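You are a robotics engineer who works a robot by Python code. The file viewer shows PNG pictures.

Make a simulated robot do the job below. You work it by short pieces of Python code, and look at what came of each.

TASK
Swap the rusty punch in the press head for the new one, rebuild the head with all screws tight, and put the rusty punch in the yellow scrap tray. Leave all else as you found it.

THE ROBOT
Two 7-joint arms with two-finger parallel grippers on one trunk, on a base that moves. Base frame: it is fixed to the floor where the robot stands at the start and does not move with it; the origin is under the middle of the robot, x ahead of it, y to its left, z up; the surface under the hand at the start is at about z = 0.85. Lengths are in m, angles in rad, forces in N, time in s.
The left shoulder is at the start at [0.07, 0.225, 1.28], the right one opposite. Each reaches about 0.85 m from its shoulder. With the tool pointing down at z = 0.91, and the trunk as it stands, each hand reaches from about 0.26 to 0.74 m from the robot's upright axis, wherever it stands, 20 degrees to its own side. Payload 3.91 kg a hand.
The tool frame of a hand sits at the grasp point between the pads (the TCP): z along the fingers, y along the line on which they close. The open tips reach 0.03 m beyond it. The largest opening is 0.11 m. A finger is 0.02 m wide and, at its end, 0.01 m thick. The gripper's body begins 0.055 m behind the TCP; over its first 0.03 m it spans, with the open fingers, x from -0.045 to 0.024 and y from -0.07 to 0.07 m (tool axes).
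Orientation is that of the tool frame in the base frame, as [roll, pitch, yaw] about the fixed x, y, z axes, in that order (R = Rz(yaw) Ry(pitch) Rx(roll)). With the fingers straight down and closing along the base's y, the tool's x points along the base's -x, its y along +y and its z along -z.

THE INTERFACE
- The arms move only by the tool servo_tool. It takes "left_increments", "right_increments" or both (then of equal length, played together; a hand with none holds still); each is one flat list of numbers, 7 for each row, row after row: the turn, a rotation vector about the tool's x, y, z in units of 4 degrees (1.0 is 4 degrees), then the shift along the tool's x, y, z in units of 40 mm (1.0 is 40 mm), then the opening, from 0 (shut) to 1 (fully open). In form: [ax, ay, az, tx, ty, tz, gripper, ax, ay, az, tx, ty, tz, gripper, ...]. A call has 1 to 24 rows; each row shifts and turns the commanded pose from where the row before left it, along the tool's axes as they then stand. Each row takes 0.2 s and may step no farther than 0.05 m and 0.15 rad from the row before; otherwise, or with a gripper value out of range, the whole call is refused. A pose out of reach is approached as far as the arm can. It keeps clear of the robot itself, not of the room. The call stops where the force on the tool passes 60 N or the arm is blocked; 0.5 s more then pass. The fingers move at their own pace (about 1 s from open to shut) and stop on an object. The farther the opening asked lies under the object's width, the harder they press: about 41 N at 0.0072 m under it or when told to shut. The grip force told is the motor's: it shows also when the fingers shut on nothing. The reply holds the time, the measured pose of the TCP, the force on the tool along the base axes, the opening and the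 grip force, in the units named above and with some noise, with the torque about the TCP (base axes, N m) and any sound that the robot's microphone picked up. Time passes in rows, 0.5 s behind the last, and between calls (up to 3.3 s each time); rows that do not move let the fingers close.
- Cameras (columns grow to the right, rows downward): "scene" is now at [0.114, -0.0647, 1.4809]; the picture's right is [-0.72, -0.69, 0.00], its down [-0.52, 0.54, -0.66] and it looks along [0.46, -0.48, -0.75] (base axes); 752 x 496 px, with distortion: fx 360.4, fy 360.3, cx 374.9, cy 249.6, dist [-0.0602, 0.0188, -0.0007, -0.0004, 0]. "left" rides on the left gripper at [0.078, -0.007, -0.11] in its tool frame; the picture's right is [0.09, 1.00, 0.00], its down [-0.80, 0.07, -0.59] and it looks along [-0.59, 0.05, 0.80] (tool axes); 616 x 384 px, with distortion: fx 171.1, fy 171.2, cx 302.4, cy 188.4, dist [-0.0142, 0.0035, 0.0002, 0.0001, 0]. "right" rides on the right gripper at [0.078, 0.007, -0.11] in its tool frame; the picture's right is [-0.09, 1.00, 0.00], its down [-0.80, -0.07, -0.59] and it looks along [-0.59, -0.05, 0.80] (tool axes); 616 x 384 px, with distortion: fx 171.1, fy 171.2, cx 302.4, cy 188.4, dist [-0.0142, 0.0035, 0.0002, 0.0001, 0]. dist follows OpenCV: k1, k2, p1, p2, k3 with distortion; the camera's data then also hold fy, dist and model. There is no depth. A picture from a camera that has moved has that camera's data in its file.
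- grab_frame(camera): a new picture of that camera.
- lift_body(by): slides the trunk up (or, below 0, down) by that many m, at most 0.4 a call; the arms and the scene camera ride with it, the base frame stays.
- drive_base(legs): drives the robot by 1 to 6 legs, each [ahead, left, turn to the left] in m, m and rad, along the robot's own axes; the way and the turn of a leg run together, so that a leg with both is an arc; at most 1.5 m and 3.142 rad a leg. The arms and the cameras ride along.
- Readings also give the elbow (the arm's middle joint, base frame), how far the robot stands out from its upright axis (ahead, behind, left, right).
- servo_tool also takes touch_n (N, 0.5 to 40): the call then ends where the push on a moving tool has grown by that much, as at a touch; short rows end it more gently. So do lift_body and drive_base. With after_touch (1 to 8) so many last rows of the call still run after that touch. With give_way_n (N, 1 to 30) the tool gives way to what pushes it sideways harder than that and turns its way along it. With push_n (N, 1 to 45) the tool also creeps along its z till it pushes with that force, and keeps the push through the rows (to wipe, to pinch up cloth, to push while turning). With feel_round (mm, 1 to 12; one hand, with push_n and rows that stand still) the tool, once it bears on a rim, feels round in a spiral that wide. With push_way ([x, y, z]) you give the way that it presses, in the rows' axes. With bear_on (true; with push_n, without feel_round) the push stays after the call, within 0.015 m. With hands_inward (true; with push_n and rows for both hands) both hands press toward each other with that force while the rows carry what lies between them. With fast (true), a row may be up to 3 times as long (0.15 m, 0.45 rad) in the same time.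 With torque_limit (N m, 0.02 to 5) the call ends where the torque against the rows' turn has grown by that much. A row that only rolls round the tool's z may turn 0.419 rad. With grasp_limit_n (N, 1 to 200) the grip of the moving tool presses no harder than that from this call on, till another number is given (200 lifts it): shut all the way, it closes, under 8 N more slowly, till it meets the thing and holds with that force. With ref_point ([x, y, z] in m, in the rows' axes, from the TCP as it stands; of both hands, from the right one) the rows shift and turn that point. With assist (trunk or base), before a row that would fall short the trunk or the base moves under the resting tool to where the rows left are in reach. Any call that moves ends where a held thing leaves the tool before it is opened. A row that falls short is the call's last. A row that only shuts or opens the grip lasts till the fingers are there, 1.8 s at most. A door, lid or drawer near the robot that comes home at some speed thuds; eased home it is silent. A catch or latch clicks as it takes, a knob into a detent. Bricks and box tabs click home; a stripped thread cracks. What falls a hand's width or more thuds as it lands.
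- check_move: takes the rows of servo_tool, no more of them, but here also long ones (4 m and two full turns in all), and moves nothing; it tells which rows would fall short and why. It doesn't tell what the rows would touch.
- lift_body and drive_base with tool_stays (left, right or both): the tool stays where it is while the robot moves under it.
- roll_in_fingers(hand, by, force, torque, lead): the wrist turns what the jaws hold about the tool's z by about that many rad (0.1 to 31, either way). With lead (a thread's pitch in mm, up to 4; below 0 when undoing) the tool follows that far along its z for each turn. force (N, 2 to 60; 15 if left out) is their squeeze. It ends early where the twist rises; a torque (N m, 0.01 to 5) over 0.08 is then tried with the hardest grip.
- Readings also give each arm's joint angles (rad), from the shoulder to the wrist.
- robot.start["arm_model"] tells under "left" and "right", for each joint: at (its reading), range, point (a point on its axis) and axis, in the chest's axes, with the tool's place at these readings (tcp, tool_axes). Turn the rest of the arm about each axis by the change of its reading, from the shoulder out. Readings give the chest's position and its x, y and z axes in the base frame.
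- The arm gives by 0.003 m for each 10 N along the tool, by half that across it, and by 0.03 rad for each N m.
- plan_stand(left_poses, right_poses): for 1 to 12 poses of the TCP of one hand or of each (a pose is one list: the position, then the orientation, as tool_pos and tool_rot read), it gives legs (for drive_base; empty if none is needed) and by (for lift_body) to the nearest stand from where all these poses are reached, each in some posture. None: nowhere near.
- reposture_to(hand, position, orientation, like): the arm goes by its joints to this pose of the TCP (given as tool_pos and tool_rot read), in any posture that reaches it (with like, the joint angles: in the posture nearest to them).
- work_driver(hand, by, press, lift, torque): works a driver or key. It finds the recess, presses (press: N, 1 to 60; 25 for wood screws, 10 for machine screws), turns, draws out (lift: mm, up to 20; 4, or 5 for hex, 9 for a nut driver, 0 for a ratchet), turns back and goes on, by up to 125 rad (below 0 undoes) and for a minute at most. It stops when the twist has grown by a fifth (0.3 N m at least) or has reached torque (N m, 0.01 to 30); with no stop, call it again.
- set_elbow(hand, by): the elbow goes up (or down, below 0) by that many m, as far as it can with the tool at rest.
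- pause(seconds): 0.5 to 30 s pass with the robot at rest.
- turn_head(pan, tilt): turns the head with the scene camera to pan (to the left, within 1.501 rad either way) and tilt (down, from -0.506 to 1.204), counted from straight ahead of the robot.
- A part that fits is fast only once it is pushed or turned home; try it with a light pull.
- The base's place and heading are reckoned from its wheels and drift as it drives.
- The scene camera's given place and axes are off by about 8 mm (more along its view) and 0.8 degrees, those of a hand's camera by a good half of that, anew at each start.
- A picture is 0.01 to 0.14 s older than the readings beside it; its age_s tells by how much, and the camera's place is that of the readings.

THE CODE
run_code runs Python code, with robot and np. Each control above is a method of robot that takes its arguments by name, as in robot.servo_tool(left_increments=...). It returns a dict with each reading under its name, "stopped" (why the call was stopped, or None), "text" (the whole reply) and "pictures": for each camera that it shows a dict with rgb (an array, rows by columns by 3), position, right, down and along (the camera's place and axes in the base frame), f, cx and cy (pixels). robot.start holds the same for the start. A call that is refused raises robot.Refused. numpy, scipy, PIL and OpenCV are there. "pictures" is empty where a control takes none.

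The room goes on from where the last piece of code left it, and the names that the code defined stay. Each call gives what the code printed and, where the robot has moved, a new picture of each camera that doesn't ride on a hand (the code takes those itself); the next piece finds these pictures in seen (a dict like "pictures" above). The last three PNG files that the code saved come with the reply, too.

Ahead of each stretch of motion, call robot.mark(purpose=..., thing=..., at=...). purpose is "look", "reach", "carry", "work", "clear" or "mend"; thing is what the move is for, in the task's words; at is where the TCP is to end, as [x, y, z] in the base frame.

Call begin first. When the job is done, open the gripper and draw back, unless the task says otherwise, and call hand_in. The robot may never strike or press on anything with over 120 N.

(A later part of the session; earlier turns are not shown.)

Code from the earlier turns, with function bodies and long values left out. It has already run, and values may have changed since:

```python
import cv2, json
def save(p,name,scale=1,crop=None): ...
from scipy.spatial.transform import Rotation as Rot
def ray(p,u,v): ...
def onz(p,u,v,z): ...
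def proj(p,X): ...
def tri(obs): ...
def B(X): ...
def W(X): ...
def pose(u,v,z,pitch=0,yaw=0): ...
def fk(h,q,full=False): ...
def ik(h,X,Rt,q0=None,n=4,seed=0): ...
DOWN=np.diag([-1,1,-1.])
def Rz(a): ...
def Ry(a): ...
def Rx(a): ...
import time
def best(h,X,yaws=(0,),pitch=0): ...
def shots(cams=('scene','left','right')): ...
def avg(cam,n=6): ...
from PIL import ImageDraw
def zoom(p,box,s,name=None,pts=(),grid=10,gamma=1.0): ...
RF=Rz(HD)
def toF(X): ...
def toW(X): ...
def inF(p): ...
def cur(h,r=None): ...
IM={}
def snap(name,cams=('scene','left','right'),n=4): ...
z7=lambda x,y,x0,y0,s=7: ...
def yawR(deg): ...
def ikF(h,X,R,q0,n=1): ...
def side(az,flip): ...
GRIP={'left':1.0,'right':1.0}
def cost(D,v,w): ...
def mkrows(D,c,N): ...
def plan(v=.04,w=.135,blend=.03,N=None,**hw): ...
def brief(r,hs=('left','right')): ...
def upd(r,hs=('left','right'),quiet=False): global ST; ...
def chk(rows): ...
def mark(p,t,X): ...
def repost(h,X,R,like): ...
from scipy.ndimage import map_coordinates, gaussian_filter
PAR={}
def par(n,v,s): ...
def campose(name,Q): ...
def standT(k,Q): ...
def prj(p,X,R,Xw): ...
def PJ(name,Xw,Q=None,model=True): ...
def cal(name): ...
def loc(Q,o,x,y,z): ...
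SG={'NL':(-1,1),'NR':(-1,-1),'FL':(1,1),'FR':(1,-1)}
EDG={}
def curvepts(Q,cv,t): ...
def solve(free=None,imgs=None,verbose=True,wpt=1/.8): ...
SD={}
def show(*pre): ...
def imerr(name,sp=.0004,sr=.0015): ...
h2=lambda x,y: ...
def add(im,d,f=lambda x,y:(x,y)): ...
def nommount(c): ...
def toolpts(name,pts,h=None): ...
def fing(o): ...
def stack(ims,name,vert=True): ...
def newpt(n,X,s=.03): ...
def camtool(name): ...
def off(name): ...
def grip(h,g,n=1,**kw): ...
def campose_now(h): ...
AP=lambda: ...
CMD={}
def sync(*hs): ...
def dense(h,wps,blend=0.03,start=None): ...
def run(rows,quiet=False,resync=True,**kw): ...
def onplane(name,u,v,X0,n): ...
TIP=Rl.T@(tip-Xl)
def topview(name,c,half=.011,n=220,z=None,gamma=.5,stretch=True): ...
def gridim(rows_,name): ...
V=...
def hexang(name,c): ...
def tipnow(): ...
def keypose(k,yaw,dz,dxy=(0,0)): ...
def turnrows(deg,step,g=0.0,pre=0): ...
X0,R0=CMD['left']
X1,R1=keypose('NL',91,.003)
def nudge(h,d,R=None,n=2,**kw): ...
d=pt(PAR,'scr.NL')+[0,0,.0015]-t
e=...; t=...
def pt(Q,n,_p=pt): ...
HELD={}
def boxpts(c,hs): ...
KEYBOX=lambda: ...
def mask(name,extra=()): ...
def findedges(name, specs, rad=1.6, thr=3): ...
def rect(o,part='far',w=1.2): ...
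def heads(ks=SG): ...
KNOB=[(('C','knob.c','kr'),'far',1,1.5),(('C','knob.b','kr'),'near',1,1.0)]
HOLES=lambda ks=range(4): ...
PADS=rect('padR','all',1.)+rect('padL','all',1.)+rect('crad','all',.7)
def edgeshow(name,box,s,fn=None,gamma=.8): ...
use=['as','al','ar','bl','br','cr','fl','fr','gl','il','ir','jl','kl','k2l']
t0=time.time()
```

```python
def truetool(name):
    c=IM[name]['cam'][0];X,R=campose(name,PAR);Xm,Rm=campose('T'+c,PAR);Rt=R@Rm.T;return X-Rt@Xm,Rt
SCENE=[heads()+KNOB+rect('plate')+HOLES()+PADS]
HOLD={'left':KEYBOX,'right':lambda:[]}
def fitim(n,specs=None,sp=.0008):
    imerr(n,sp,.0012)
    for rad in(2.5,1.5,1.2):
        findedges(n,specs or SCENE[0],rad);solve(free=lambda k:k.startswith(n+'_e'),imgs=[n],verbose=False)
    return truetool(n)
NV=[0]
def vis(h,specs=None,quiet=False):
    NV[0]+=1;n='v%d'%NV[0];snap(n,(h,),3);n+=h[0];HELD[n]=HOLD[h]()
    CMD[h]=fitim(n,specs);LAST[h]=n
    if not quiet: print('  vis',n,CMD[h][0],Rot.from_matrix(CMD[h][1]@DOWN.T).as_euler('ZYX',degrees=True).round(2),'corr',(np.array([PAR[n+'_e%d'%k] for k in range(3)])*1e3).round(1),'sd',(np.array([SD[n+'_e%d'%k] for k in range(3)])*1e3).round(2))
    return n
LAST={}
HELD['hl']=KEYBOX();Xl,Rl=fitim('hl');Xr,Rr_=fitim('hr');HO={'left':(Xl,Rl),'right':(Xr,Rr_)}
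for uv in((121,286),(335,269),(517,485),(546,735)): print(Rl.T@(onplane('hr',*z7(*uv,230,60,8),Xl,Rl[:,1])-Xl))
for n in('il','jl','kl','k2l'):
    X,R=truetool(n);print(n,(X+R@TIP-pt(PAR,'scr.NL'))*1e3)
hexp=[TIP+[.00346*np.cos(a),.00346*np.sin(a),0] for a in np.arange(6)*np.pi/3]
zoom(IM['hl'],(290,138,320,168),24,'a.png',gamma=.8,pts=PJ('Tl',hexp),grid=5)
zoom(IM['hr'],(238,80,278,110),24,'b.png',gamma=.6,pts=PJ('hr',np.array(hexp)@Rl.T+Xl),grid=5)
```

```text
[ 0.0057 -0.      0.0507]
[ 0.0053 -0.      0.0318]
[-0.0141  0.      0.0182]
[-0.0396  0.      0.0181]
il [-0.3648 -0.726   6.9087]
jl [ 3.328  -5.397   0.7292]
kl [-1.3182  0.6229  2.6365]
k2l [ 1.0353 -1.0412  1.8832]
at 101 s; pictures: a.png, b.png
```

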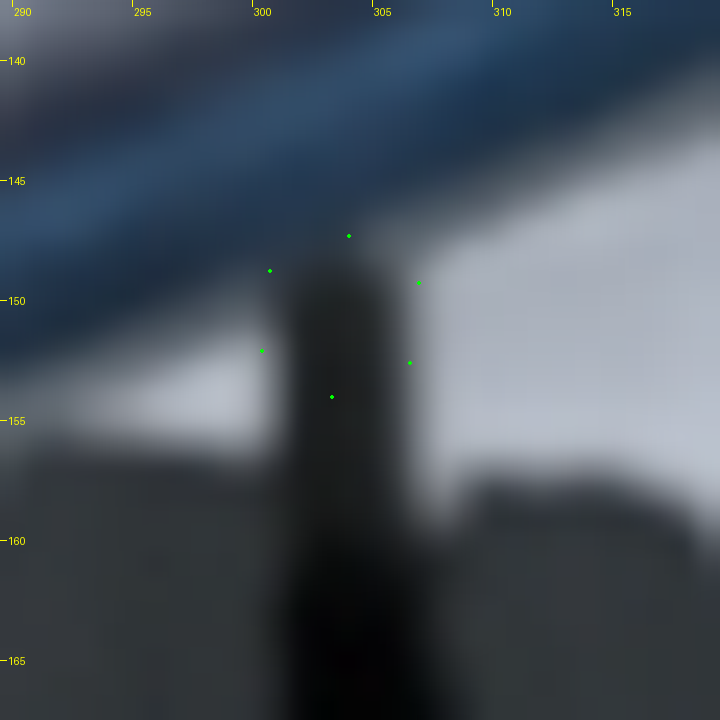

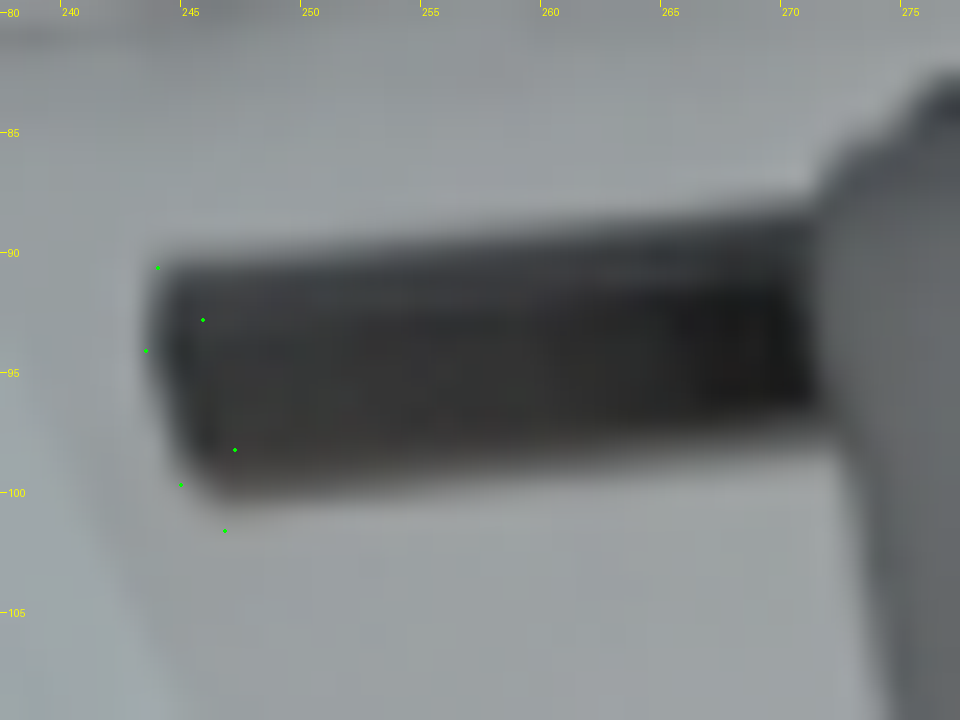

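```python
TIP=np.array([.0052,0,.0504])
def tipv(k,quiet=False):
    vis('left',quiet=True);X,R=CMD['left'];d=X+R@TIP-pt(PAR,'scr.'+k);e=Rot.from_matrix(R@DOWN.T).as_euler('ZYX',degrees=True)
    if not quiet: print('  tip-'+k,(d*1e3).round(2),e.round(2))
    return d,e
CMD['left']=truetool('k2l');X,R=CMD['left'];d=X+R@TIP-pt(PAR,'scr.NL')
nudge('left',[0,0,.001]-d,quiet=True,resync=False)
d,e=tipv('NL')
if np.linalg.norm(d[:2])<.0005:
    mark('work','near left screw (undo)',CMD['left'][0]-[0,0,.005])
    run({'left':turnrows(66,3,pre=2)},push_n=6,torque_limit=.25,ref_point=[float(x) for x in TIP],resync=False)
    d,e=tipv('NL')
zoom(IM[LAST['left']],(285,122,325,165),14,'a.png',gamma=.6,grid=5)
```

```text
tip-NL [-0.07 -0.01  0.91] [90.98  0.02  0.09]
t=107.5 stopped=None
 left [0.4274 0.0581 1.0167] yaw/pit/rol [156.84  -0.29   0.03] F [-0.1  0.4  6.9] T [-0.01  0.03 -0.04] open 0.0053 grip 41.1 q [ 1.92  0.38 -1.96  1.88 -1.23  0.23 -0.5 ]
  left joints allow a turn about the tool's z of: [2.793, -3.491]
  tip-NL [-0.12  0.03 -4.7 ] [156.79  -0.2   -0.24]
at 107 s; pictures: scene, a.png
```

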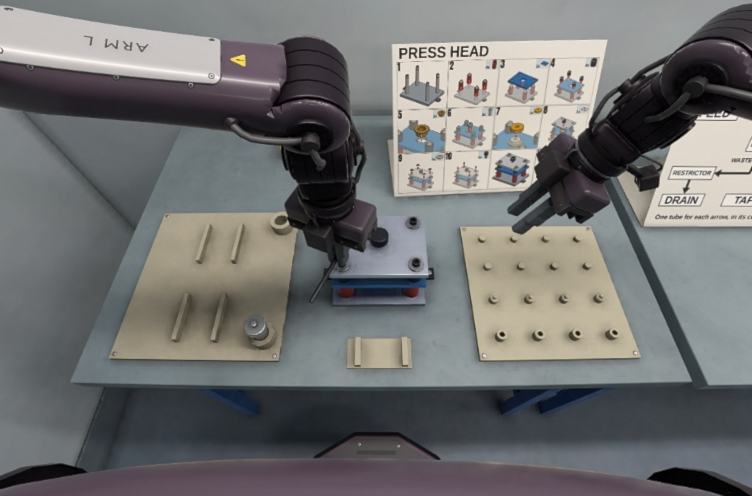

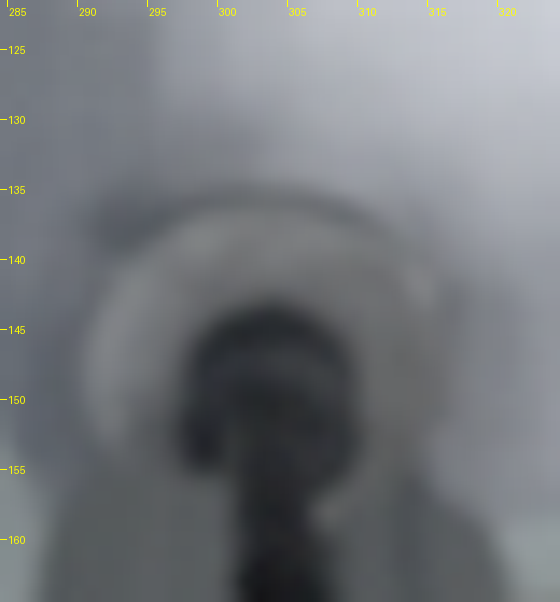

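```python
run({'left':turnrows(40,2.5)},push_n=6,torque_limit=.3,ref_point=[float(x) for x in TIP],resync=False)
d,e=tipv('NL')
```

```text
t=111.0 stopped=None
 left [0.4276 0.0542 1.015 ] yaw/pit/rol [-163.17   -0.23   -0.03] F [-1.8  0.4  4.1] T [-0.04  0.02 -0.02] open 0.0053 grip 41.5 q [ 1.84  0.39 -1.87  1.86 -1.31  0.18  0.18]
  left joints allow a turn about the tool's z of: [3.491, -2.793]
  tip-NL [-0.07 -0.02 -4.74] [-163.26   -0.16   -0.2 ]
at 111 s; pictures: scene
```

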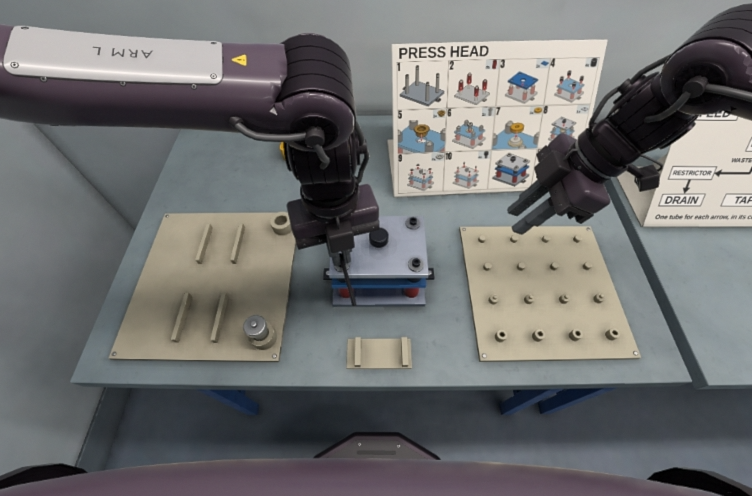

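```python
NM={'NL':'near left screw','FL':'far left screw','FR':'far right screw','NR':'near right screw'}
def keyto(k,yaw,via=None,lift=.016):
    X0,R0=CMD['left'];X1,R1=keypose(k,yaw,.005)
    mark('carry','hex key to the '+NM[k],X1)
    wp=[(X0+[0,0,lift],R0,0)]+(via or [])+[(X1+[0,0,.008],R1,0),(X1,R1,0)]
    r=run(plan(left=wp,v=.022,blend=.008),quiet=True,resync=False)
    if r['stopped']: print(r['stopped'])
    d,e=tipv(k)
    X1,R1=keypose(k,yaw,.0008)
    run(plan(left=[(X1,R1,0)],N=2),quiet=True,resync=False)
    d,e=tipv(k)
    if np.linalg.norm(d[:2])>.00045:
        nudge('left',[0,0,.0008]-d,quiet=True,resync=False);d,e=tipv(k)
    return d
def keyturn(k,deg,step,lim,pre=0,push=6):
    r=run({'left':turnrows(deg,step,pre=pre)},push_n=push,torque_limit=lim,ref_point=[float(x) for x in TIP],resync=False)
    return r,*tipv(k)
keyto('FL',-177)
mark('work','far left screw (undo)',CMD['left'][0]-[0,0,.005])
r,d,e=keyturn('FL',66,3,.1,pre=2)
```

```text
tip-FL [-0.05  0.54  2.99] [-176.72    0.34   -0.06]
  tip-FL [0.91 0.5  0.59] [-176.75   -0.16   -0.16]
  tip-FL [-0.82 -0.49  0.98] [-176.69   -0.19   -0.13]
t=116.0 stopped=stopped in row 5 (left hand): the torque grew by the amount asked; the commanded pose is now the measured one
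 left [0.511  0.0562 1.0161] yaw/pit/rol [-172.86   -0.11    0.15] F [-0.2  0.6 -1.1] T [ 0.02 -0.   -0.03] open 0.0053 grip 41.6 q [ 1.92  0.26 -2.04  1.54 -1.2   0.35 -0.18]
  left joints allow a turn about the tool's z of: [3.142, -3.316] | stopped in row 5 (left hand): the torque grew by the amount asked; the commanded pose is now the measured one
  tip-FL [-0.13 -0.15 -4.03] [-172.78   -0.13    0.03]
at 116 s; pictures: scene
```

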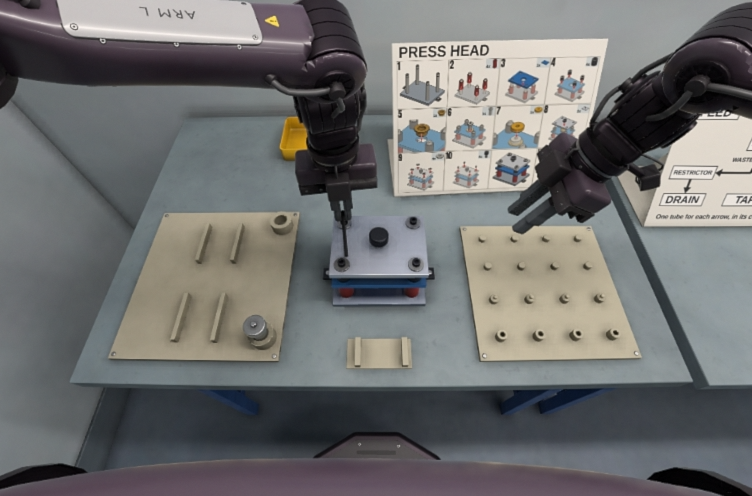

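```python
def tz(r,h='left'):
    X,R=cur(h,r);F=RF.T@np.array(r[h+'_force']);T=RF.T@np.array(r[h+'_wrist_torque']);return (T-np.cross(R@TIP,F))[2]
hist=[]
for i in range(8):
    r=run({'left':turnrows(2.5,2.5)},push_n=6,torque_limit=.9,ref_point=[float(x) for x in TIP],resync=False,quiet=True)
    yw=Rot.from_matrix(cur('left')[1]@DOWN.T).as_euler('ZYX',degrees=True)[0]
    hist.append(tz(r));print(round(yw,1),round(tz(r),3),r['left_opening'],r['left_force'],r['stopped'])
    if r['stopped'] or abs(hist[-1])>.75 or (i>=2 and abs(hist[-1])<.6*max(map(abs,hist))): break
d,e=tipv('FL')
```

```text
-170.4 -0.123 0.0053 [-0.4, 0.6, 4.7] None
-167.8 -0.126 0.0053 [-1.0, 1.4, 5.2] None
-165.3 -0.135 0.0053 [0.0, 1.0, 5.6] None
-162.9 -0.105 0.0053 [0.5, 0.9, 5.9] None
-160.5 -0.108 0.0053 [-0.1, 1.6, 5.4] None
-158.1 -0.125 0.0053 [-0.2, 1.0, 6.7] None
-155.4 -0.096 0.0053 [-1.2, 1.2, 6.0] None
-152.7 -0.099 0.0053 [-1.2, 1.6, 5.5] None
  tip-FL [-0.08  0.18 -4.52] [-153.     -0.35    0.11]
at 121 s; pictures: scene
```

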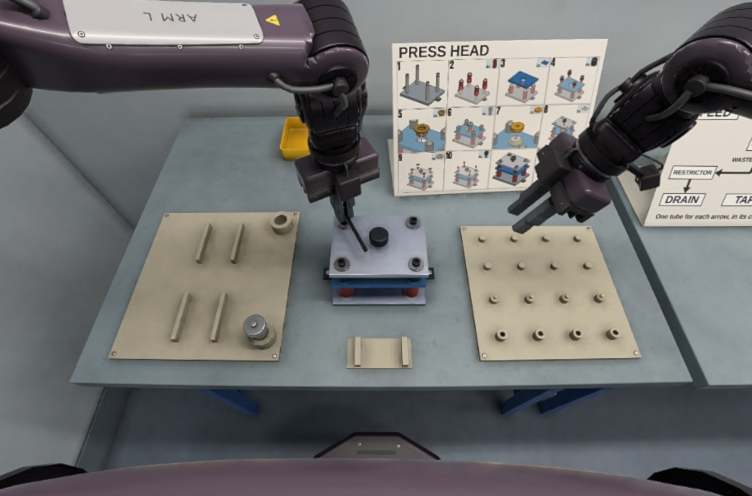

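```python
def yawof(h): return Rot.from_matrix(cur(h)[1]@DOWN.T).as_euler('ZYX',degrees=True)[0]
def steps(n,deg,stop=None,lim=.6,h='left'):
    out=[]
    for i in range(n):
        rows=np.vstack([turnrows(deg,7.5),np.zeros((3,7))])
        r=run({h:rows},push_n=6,torque_limit=lim,ref_point=[float(x) for x in TIP],resync=False,quiet=True)
        out.append((yawof(h),tz(r)));print(round(out[-1][0],1),round(out[-1][1],3),r['left_opening'],r['left_force'],r['stopped'],[l for l in r['text'].split('\n') if 'sound' in l or 'mean' in l])
        if r['stopped'] or (stop and stop(out)): break
    return out
o=steps(4,26,stop=lambda o:len(o)>1 and abs(o[-1][1])<.035)
d,e=tipv('FL')
```

```text
-126.8 -0.047 0.0053 [-0.7, 1.2, 5.0] None ['left_mean force: [-0.48, 0.52, 5.38]', 'right_mean force: [0.1, 0.16, 0.27]']
-100.4 -0.046 0.0053 [-1.4, 0.2, 4.6] None ['left_mean force: [-0.77, 0.62, 5.13]', 'right_mean force: [-0.01, -0.14, 0.2]']
-74.5 -0.043 0.0053 [1.3, 0.6, 5.8] None ['left_mean force: [0.69, 0.85, 6.31]', 'right_mean force: [0.08, -0.37, -0.31]']
-48.5 -0.025 0.0053 [0.8, 0.5, 5.6] None ['left_mean force: [1.32, 0.74, 5.87]', 'right_mean force: [-0.06, 0.4, 0.16]']
  tip-FL [ 0.01  0.11 -4.19] [-48.62  -0.33   0.08]
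at 127 s; pictures: scene
```

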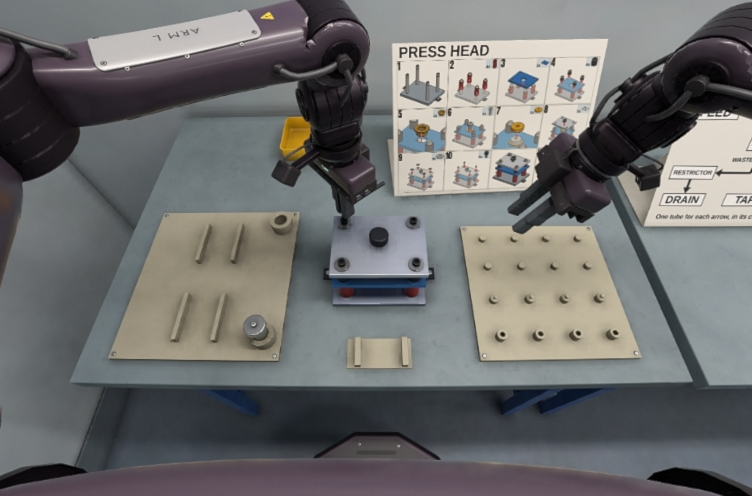

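```python
def keyto(k,yaw,via=None,lift=.016):
    X0,R0=CMD['left'];X1,R1=keypose(k,yaw,.005)
    mark('carry','hex key to the '+NM[k],X1)
    wp=[(X0+[0,0,lift],R0,0)]+(via or [])+[(X1+[0,0,.008],R1,0),(X1,R1,0)]
    rows=plan(left=wp,v=.022,blend=.008)
    r=run(rows,quiet=True,resync=False)
    if r['stopped'] or 'short' in r['text']: print(r['text'])
    d,e=tipv(k)
    X1,R1=keypose(k,yaw,.0008)
    run(plan(left=[(X1,R1,0)],N=3),quiet=True,resync=False)
    d,e=tipv(k)
    if np.linalg.norm(d[:2])>.001:
        nudge('left',([0,0,.0008]-d)*.7,quiet=True,resync=False);d,e=tipv(k)
    return d
keyto('FR',-177,via=[(np.array([.515,-.005,1.036]),yawR(-115),0)])
mark('work','far right screw (undo)',CMD['left'][0]-[0,0,.005])
r,d,e=keyturn('FR',110,5,.2,pre=2)
```

```text
tip-FR [-0.78 -0.63  2.29] [-176.91   -0.22   -0.06]
  tip-FR [0.28 0.26 1.19] [-176.85   -0.27   -0.04]
t=138.6 stopped=None
 left [ 0.5199 -0.0684  1.0159] yaw/pit/rol [-67.03  -0.11  -0.09] F [0.8 1.5 6.4] T [ 0.07 -0.04 -0.02] open 0.0053 grip 40.4 q [ 1.72 -0.1  -1.8   1.08 -1.41  0.25  1.58]
  left joints allow a turn about the tool's z of: [3.84, -1.396]
  tip-FR [ 0.05 -0.03 -4.58] [-67.09  -0.19  -0.21]
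at 139 s; pictures: scene
```

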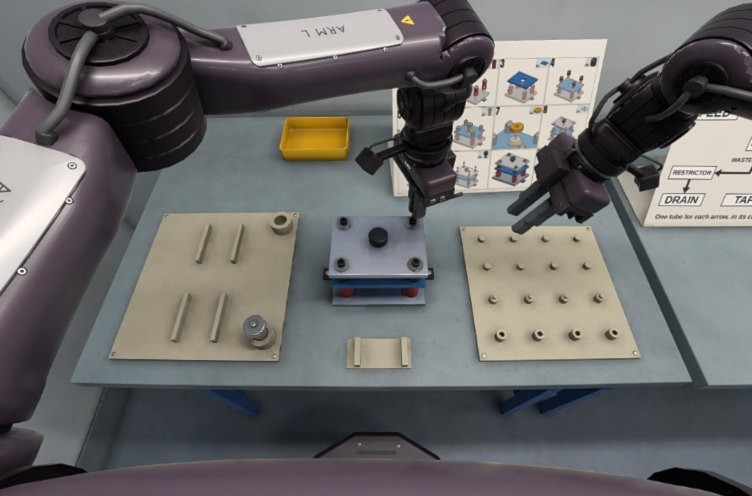

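```python
keyto('NR',-175,via=[(np.array([.475,-.068,1.034]),yawR(-120),0)])
mark('work','near right screw (undo)',CMD['left'][0]-[0,0,.005])
r,d,e=keyturn('NR',110,5,.3,pre=2)
```

```text
tip-NR [-0.7   0.34  1.96] [-175.02   -0.11   -0.42]
  tip-NR [-0.33  0.04  1.42] [-174.94   -0.17    0.11]
t=148.8 stopped=None
 left [ 0.436  -0.0681  1.0157] yaw/pit/rol [-65.31  -0.11   0.09] F [0.4 1.7 1.9] T [ 0.06  0.01 -0.04] open 0.0053 grip 40.9 q [ 1.78  0.   -1.8   1.51 -1.35  0.22  1.95]
  left joints allow a turn about the tool's z of: [4.189, -1.047]
  tip-NR [ 0.31 -0.23 -4.44] [-65.19  -0.07  -0.06]
at 149 s; pictures: scene
```

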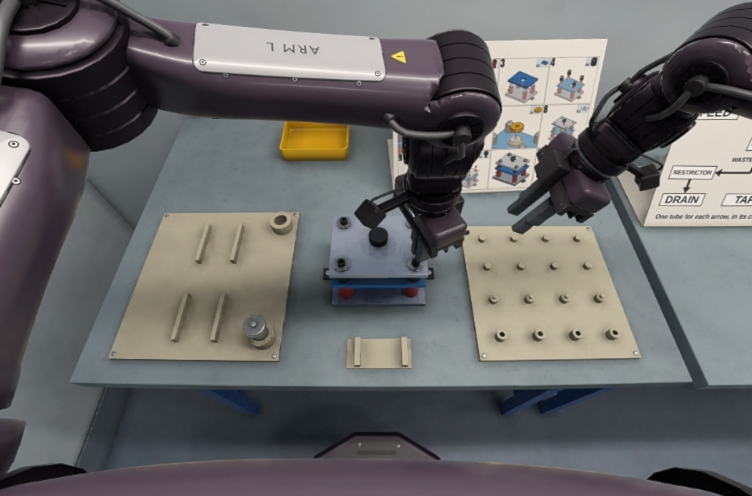

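```python
sync('right')
X0,R0=CMD['left'];s=pt(PAR,'scr.NR');FZ=.0295
XR=s+[0,0,FZ+.012]
rows=plan(left=[(X0+[0,0,.04],R0,0),([.42,.12,1.09],yawR(-80),0),([.38,.38,1.10],yawR(-100),0)],right=[([.45,-.15,1.06],Rx(np.radians(12))@yawR(135),.2),(XR+[0,0,.02],yawR(178),.2),(XR,yawR(180),.2)],blend=.025)
r=chk(rows)
if 'short' not in r['text']:
    mark('reach','near right screw',XR);run(rows,resync=False);sync('left')
    n=vis('right');print((CMD['right'][0]-s)*1e3)
    edgeshow(n,(150,20,400,220),5,'a.png')
```

```text
rows 15 left hand would fall short: row 13, 14, 15 (row 13: joint 3, 5 at its end (1 is at the shoulder); short by 0.005 m and 0.0 rad; another posture of the arm reaches the last pose; with assist the robot looks for a place from which the rows are in reach)
at 149 s; pictures: scene
```

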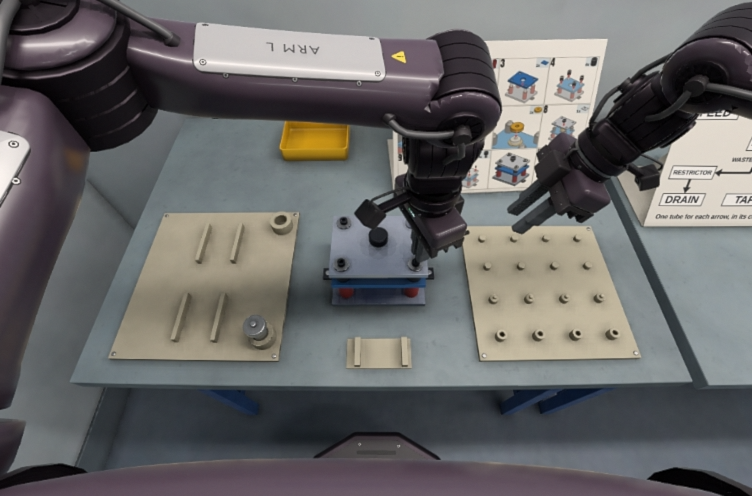

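```python
rows=plan(left=[(X0+[0,0,.04],R0,0),([.45,.12,1.065],yawR(-80),0),([.47,.36,1.05],yawR(-100),0)],right=[([.45,-.16,1.06],Rx(np.radians(12))@yawR(135),.2),(XR+[0,0,.02],yawR(178),.2),(XR,yawR(180),.2)],blend=.025)
r=chk(rows)
if 'short' not in r['text']:
    mark('reach','near right screw',XR);run(rows,resync=False);sync('left')
    n=vis('right');print((CMD['right'][0]-s)*1e3)
    edgeshow(n,(150,20,400,220),5,'a.png')
```

```text
rows 15 every row is in reach
t=152.8 stopped=None
 left [0.4689 0.3604 1.0464] yaw/pit/rol [-99.69  -0.17   0.09] F [ 0.2  0.4 -0.7] T [-0.01  0.03 -0.02] open 0.0053 grip 40.8 q [ 2.3   1.02 -2.42  1.79 -1.28  0.3   0.49]
 right [ 0.4344 -0.0638  1.0101] yaw/pit/rol [-179.96    0.      0.03] F [ 0.4  0.  -0.1] T [ 0.05 -0.03  0.  ] open 0.0226 grip 0.1 q [ 1.96  0.38 -2.04  1.89 -1.16  0.25 -0.1 ]
  left joints allow a turn about the tool's z of: [3.491, -2.443] | right joints allow a turn about the tool's z of: [3.142, -3.142]
  vis v16r [ 0.4337 -0.0638  1.0102] [-179.89    0.13    0.05] corr [-0.8  0.   0.6] sd [0.14 0.09 0.09]
[ 0.7111 -0.0536 41.0141]
at 153 s; pictures: scene, a.png
```

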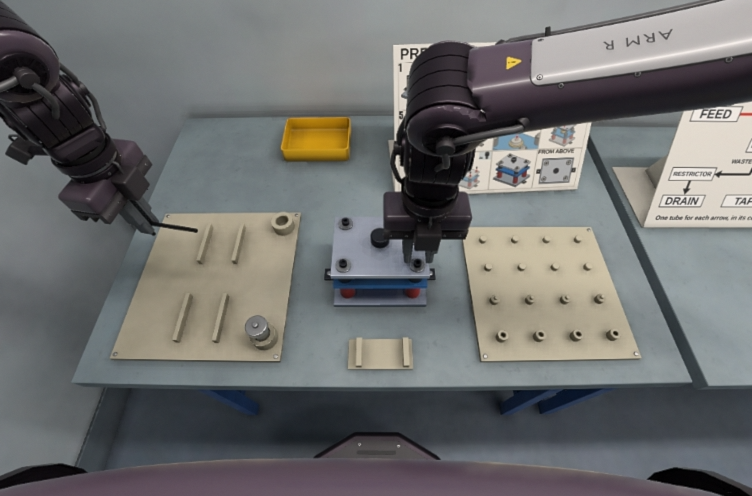

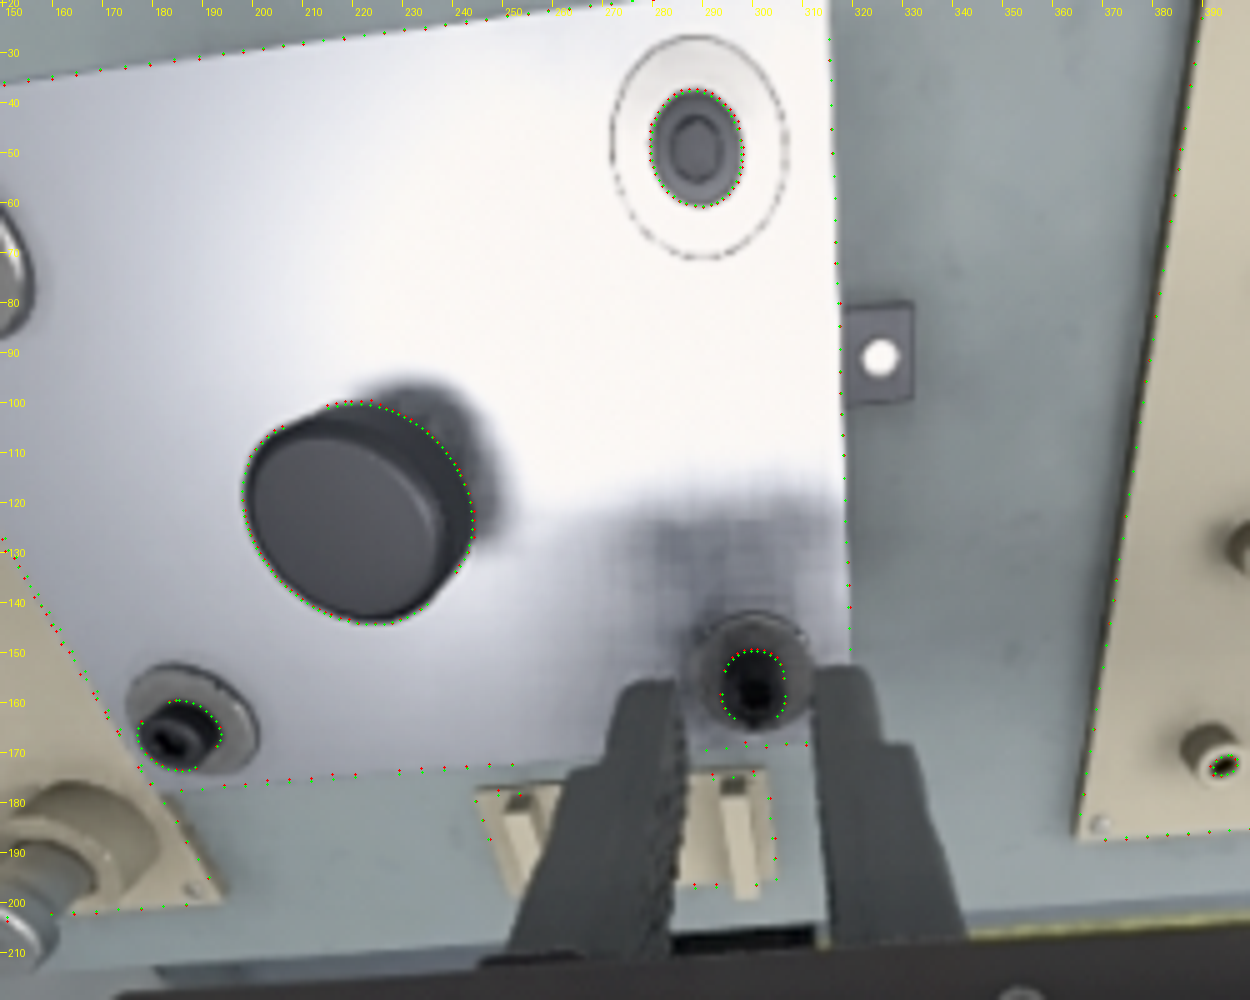

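```python
def goto(h,X,R=None,g=None,v=.012,**kw):
    kw.setdefault('resync',False);kw.setdefault('quiet',True)
    r=run(plan(v=v,**{h:[(np.array(X,float),R,g)]}),**kw)
    if r['stopped'] or 'short' in r['text']: print('!!',r['stopped'],[l for l in r['text'].split('\n') if 'short' in l])
    return r
ZG=.9614+.002+.03
goto('right',[s[0],s[1],ZG],yawR(180),.19,v=.008,touch_n=5)
n=vis('right');print((CMD['right'][0]-s)*1e3)
d=CMD['right'][0]-[s[0],s[1],ZG]
zoom(IM[n],(265,135,335,195),12,'a.png',gamma=.6,pts=PJ('Tr',[(0,0,z) for z in(.024,.03,.032)]))
print(d*1e3)
```

```text
vis v17r [ 0.4329 -0.0633  0.9933] [-179.89   -0.03    0.18] corr [-0.9 -0.9  0.7] sd [0.12 0.08 0.07]
[-0.137   0.3922 24.1652]
[-0.137   0.3922 -0.0771]
at 155 s; pictures: scene, a.png
```

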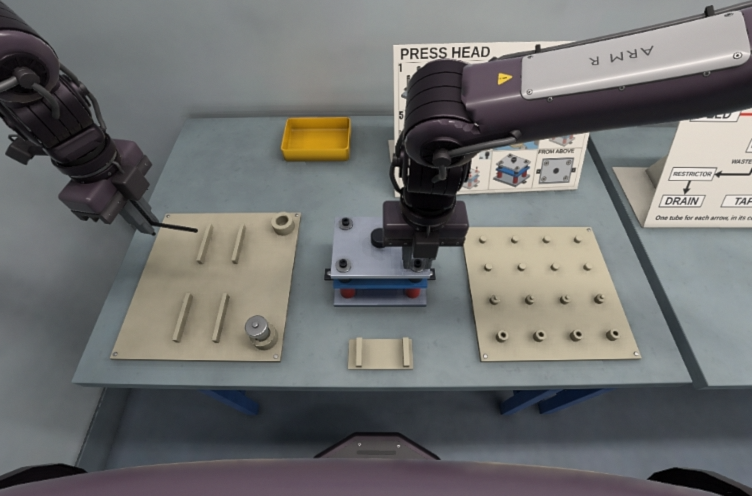

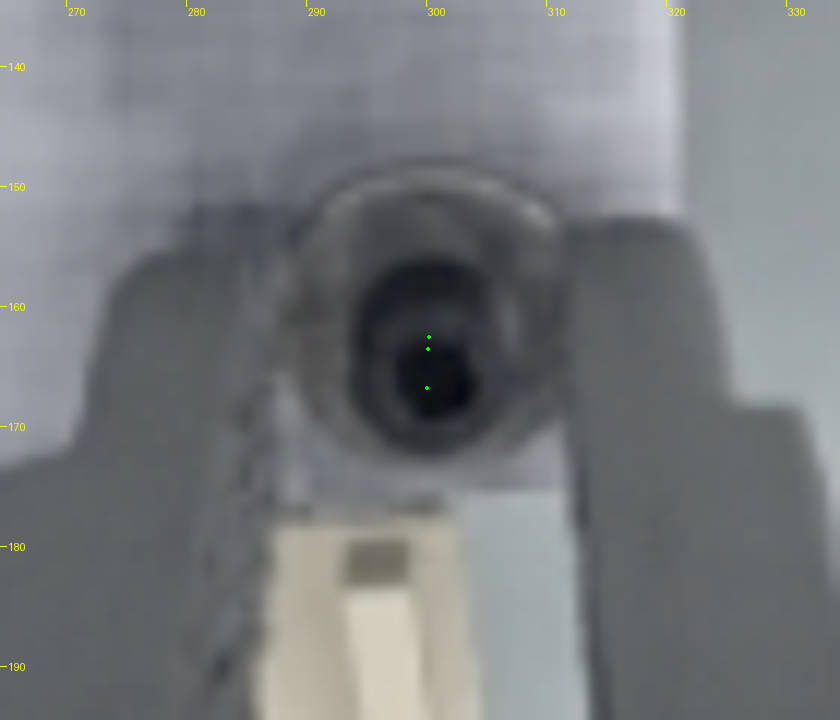

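```python
mark('work','near right screw (spin out)',CMD['right'][0]+[0,0,.008])
r=upd(robot.roll_in_fingers(hand='right',by=-31,force=15,lead=-1.25),('right',))
SCENE[0]=heads(['NL','FL','FR'])+KNOB+rect('plate')+HOLES()+PADS
n=vis('right');print((CMD['right'][0]-s)*1e3)
zoom(IM[n],(265,125,335,195),12,'a.png',gamma=.6,pts=PJ('Tr',[(0,0,z) for z in(.024,.03,.032)]))
snap('m',('scene',));zoom(IM['ms'],(380,230,450,290),12,'b.png')
```

```text
t=225.4 stopped=None
 right [ 0.4341 -0.0639  0.9999] yaw/pit/rol [-19.47   0.69  -0.66] F [ 0.6  0.5 -0.5] T [ 0.02 -0.   -0.02] open 0.0198 grip 0.0 q [ 1.81  0.42 -1.91  1.84 -1.29  0.16 -2.96]
  fingers rolled: -18.5 | strokes: 7
  vis v18r [ 0.4341 -0.0629  0.999 ] [-19.53   0.73  -0.61] corr [ 2.2  0.3 -0.4] sd [0.18 0.16 0.11]
[ 1.095   0.8324 29.8592]
at 225 s; pictures: scene, a.png, b.png
```

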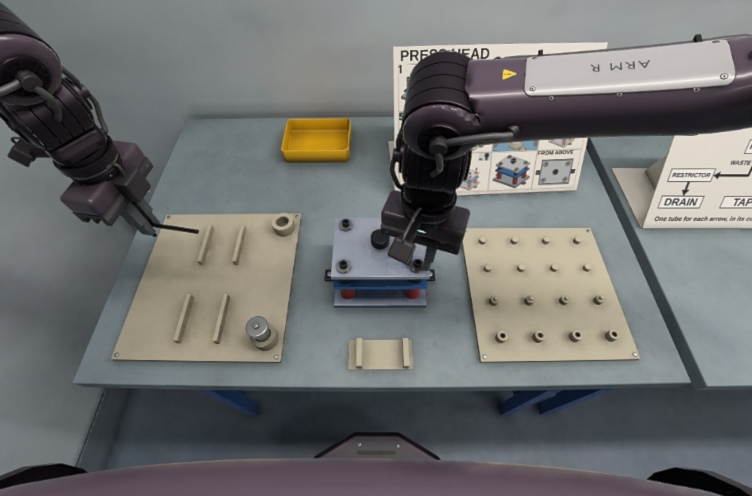

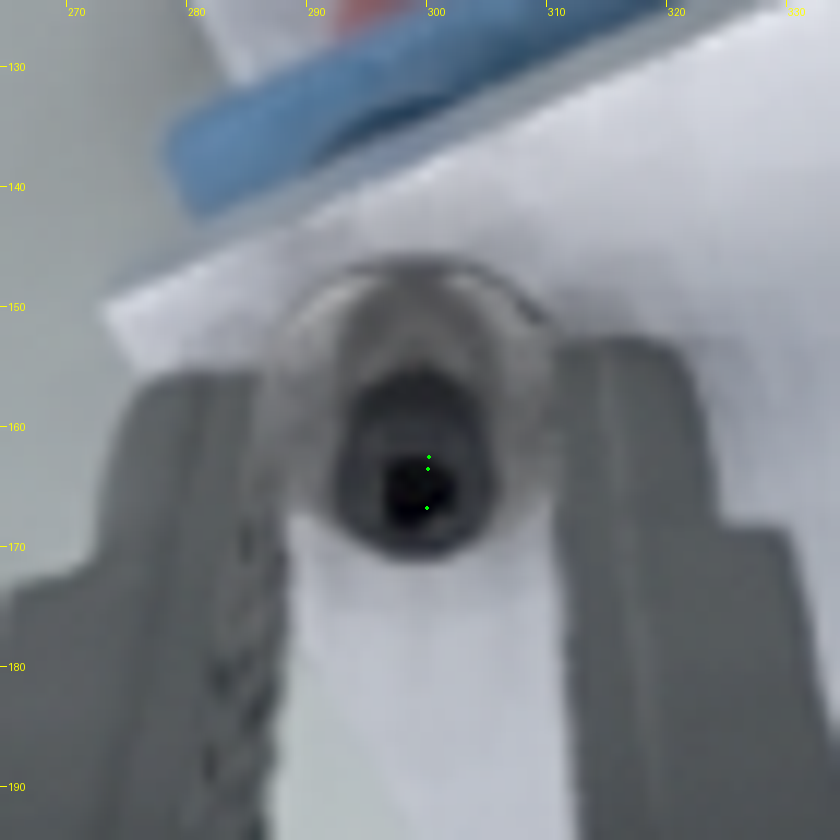

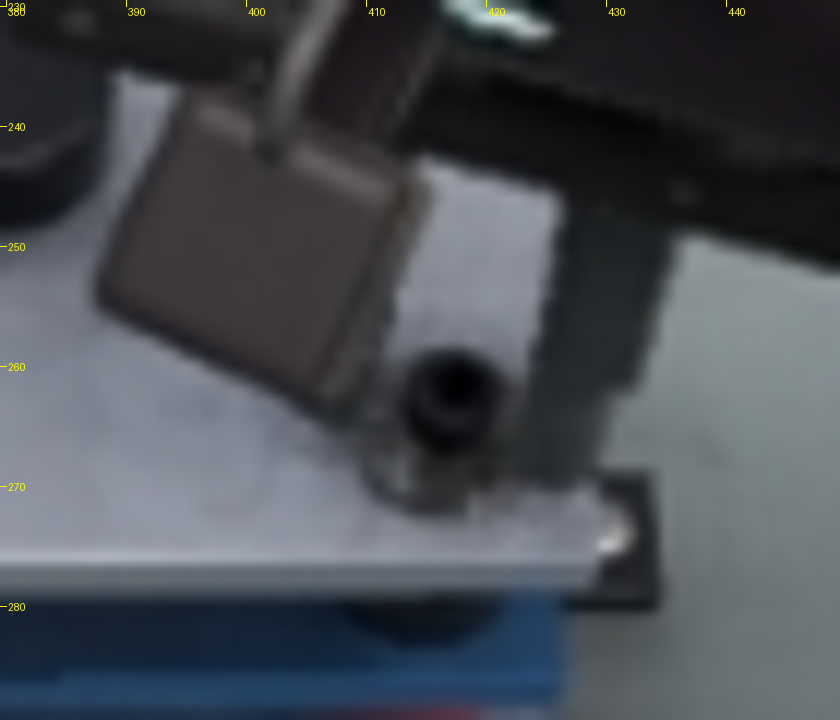

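```python
def rays_cam(name,uv):
    p=cal(name);K=np.array([[p['f'],0,p['cx']],[0,p['fy'],p['cy']],[0,0,1]])
    xy=cv2.undistortPoints(np.array(uv,float).reshape(-1,1,2),K,np.array(p['dist'],float))[:,0]
    return p['position'],xy[:,:1]*p['right']+xy[:,1:]*p['down']+p['along']
def pt(Q,n,_p=pt):
    if n=='obj.t': return np.array([Q['ox'],Q['oy'],Q['oz']])
    if n=='obj.b': return np.array([Q['ox'],Q['oy'],Q['oz']-Q['oh']])
    return _p(Q,n)
def fitobj(names,X,r_,h,sd=(.002,.002,.002),pol=1,parts=('far','near'),sr=1e-5,rad=(2.5,1.5,1.2),w=1.5):
    # vertical cylinder (top centre X, radius, height) in the given pictures
    names=[names] if isinstance(names,str) else names
    for c,v,s_ in zip('xyz',X,sd): par('o'+c,v,max(s_,1e-6))
    par('or',r_,sr);par('oh',h,1e-6)
    keep={n:EDG.get(n) for n in names}
    sp=([(('C','obj.t','or'),parts[0],pol,w)] if parts[0] else [])+([(('C','obj.b','or'),parts[1],pol,w)] if parts[1] else [])
    for ra in rad:
        for n in names: findedges(n,sp,ra)
        solve(free=lambda k:k in('ox','oy','oz','or'),imgs=names,verbose=False)
    global OE;OE={n:EDG[n] for n in names}
    for n in names:
        if keep[n] is None: EDG.pop(n)
        else: EDG[n]=keep[n]
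    return pt(PAR,'obj.t')
def objshow(n,box,s,gamma=.7):
    k=EDG.get(n);EDG[n]=OE[n];im=edgeshow(n,box,s,gamma=gamma)
    if k is None: EDG.pop(n)
    else: EDG[n]=k
    return im
X=fitobj(n,s+[0,0,.004],PAR['hr'],.0078,sd=(1e-5,1e-5,.003));print((X-s)*1e3,SD['oz'])
objshow(n,(275,135,325,185),14).save('a.png')
X=fitobj('v17r',s,PAR['hr'],.0078,sd=(1e-5,1e-5,.003));print((X-s)*1e3)
```

```text
[-0.0002 -0.0003  4.039 ] 0.00034149975424642513
[ 0.0001  0.0006 -0.1802]
at 225 s; pictures: a.png
```

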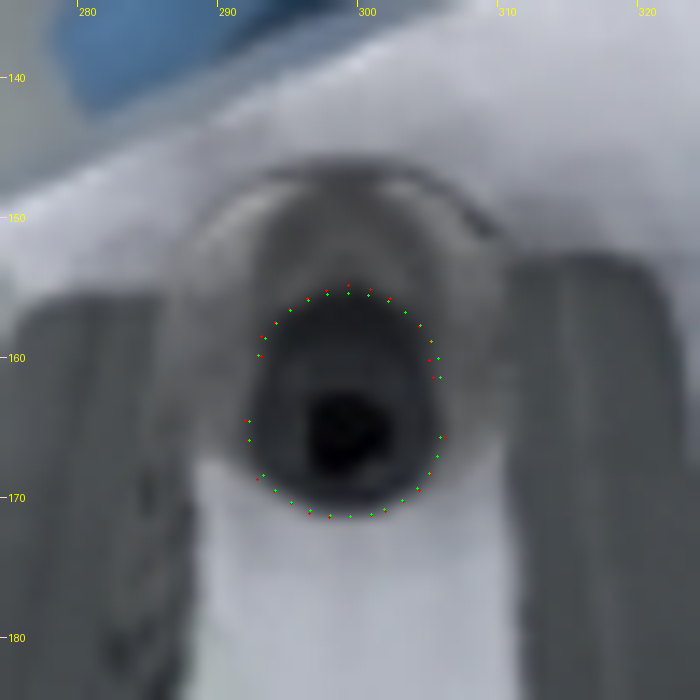

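```python
GO,GC=.18,.08
def rollrows(deg,g):
    n=int(np.ceil(abs(np.radians(deg))/.415));return [[0,0,-deg/n/4,0,0,0,g]]*n
def yaw360(h): return Rot.from_matrix(CMD[h][1]@DOWN.T).as_euler('ZYX',degrees=True)[0]%360
def corr_row(h,X,g,yaw=None):
    X0,R0=CMD[h];R1=yawR(yaw360(h) if yaw is None else yaw)
    return [*(Rot.from_matrix(R0.T@R1).as_rotvec()/np.radians(4)),*(R0.T@(np.array(X)-X0)/.04),g]
def zrow(dz,g): return [0,0,0,0,0,-dz/.04,g]
def Fz(r,h='right'): return r[h+'_force'][2]
Y0,Y1=25,325
def undo_stroke(k,rise,pull=.0012):
    # fingers open round the head at the start; ends holding it, pulling lightly
    s=pt(PAR,'scr.'+k);X=[s[0],s[1],max(ZG,s[2]+rise+.0215)];y=yaw360('right')
    rows=([[0,0,0,0,0,0,GO]] if GRIP['right']<GO-.02 else [])+[corr_row('right',X,GO)]+(rollrows(Y0-y,GO) if abs(Y0-y)>3 else [])+[[0,0,0,0,0,0,GC]]
    r=run({'right':np.array(rows,float)},quiet=True,resync=False);f0=np.array(r['right_force']);g0=(r['right_opening'],r['right_gripper_force'])
    dz=.00125*(Y1-Y0)/360
    rows=[zrow(dz+pull,GC)]+rollrows(Y1-Y0,GC)
    r=run({'right':np.array(rows,float)},quiet=True,resync=False)
    n=vis('right',quiet=True)
    top=fitobj(n,s+[0,0,rise+dz],PAR['hr'],.0078,sd=(1e-5,1e-5,.003))
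    print('t %.0f'%r['time_s'],'grip',g0,'F0',f0,'F1',r['right_force'],'Tz',r['right_wrist_torque'][2],'tcp',((CMD['right'][0]-s)*1e3).round(1),'yaw %.0f'%yaw360('right'),'rise %.2f (fit %.2f)'%((rise+dz)*1e3,(top-s)[2]*1e3),r['stopped'])
    return rise+dz,r
GRIP['right']=GO
rise=.00406
rise,r=undo_stroke('NR',rise)
zoom(IM[LAST['right']],(265,125,335,195),10,'a.png',gamma=.6)
```

```text
t 233 grip (0.0121, 15.5) F0 [-0.6 -0.1  1.6] F1 [-0.4, 3.3, -1.2] Tz -0.02 tcp [ 0.1  0.7 26.7] yaw 325 rise 5.10 (fit 4.27) None
at 233 s; pictures: scene, a.png
```

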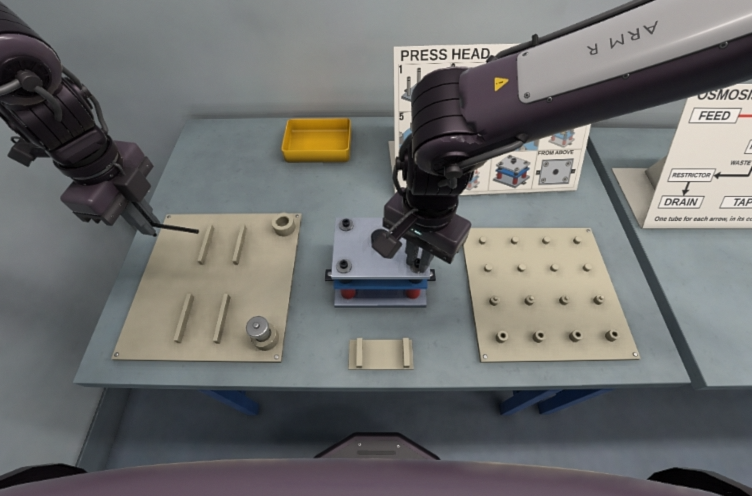

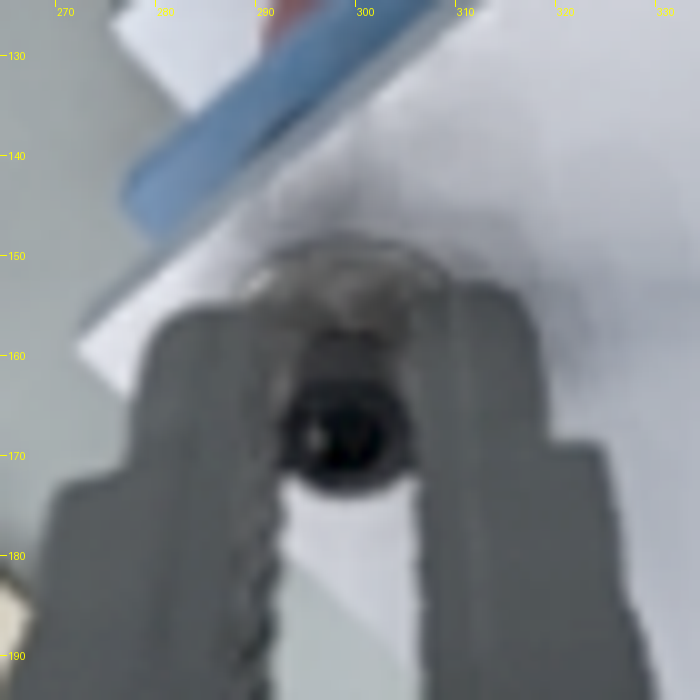

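```python
def undo_stroke(k,rise,test=True):
    s=pt(PAR,'scr.'+k);X=np.array([s[0],s[1],max(ZG,s[2]+rise+.0215)]);y=yaw360('right')
    rows=([[0,0,0,0,0,0,GO]] if GRIP['right']<GO-.02 else [])+[corr_row('right',X,GO)]+(rollrows(Y0-y,GO) if abs(Y0-y)>3 else [])+[[0,0,0,0,0,0,GC]]
    r=run({'right':np.array(rows,float)},quiet=True,resync=False);f0=np.array(r['right_force']);g0=(r['right_opening'],r['right_gripper_force'])
    dz=.00125*(Y1-Y0)/360;up=.0028 if test else 0
    rows=[zrow(dz,GC)]+rollrows(Y1-Y0,GC)+([zrow(up,GC)] if test else [])
    r=run({'right':np.array(rows,float)},quiet=True,resync=False)
    n=vis('right',quiet=True);lag=X[2]+dz+up-CMD['right'][0][2]
    print('t %.0f'%r['time_s'],'grip',g0,r['right_opening'],'F0',f0,'F1',r['right_force'],'Tz',r['right_wrist_torque'][2],'tcp',((CMD['right'][0]-s)*1e3).round(1),'lag %.1f'%(lag*1e3),'rise %.2f'%((rise+dz)*1e3),r['stopped'])
    return rise+dz,r,lag
for i in range(8):
    rise,r,lag=undo_stroke('NR',rise)
    if r['stopped'] or r['right_force'][2]>-3.5: break
zoom(IM[LAST['right']],(265,125,335,195),10,'a.png',gamma=.6)
snap('m',('scene',));zoom(IM['ms'],(380,230,450,290),12,'b.png')
```

```text
t 241 grip (0.0121, 17.2) 0.012 F0 [-0.7  1.5  0.5] F1 [1.4, 5.1, -4.2] Tz 0.02 tcp [ 0.1  0.8 28.7] lag 1.7 rise 6.14 None
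t 250 grip (0.012, 15.8) 0.012 F0 [ 0.2  3.8 -0.2] F1 [-0.9, -1.0, 0.0] Tz 0.0 tcp [ 0.2 -1.5 33.6] lag -2.1 rise 7.18 None
at 250 s; pictures: scene, a.png, b.png
```

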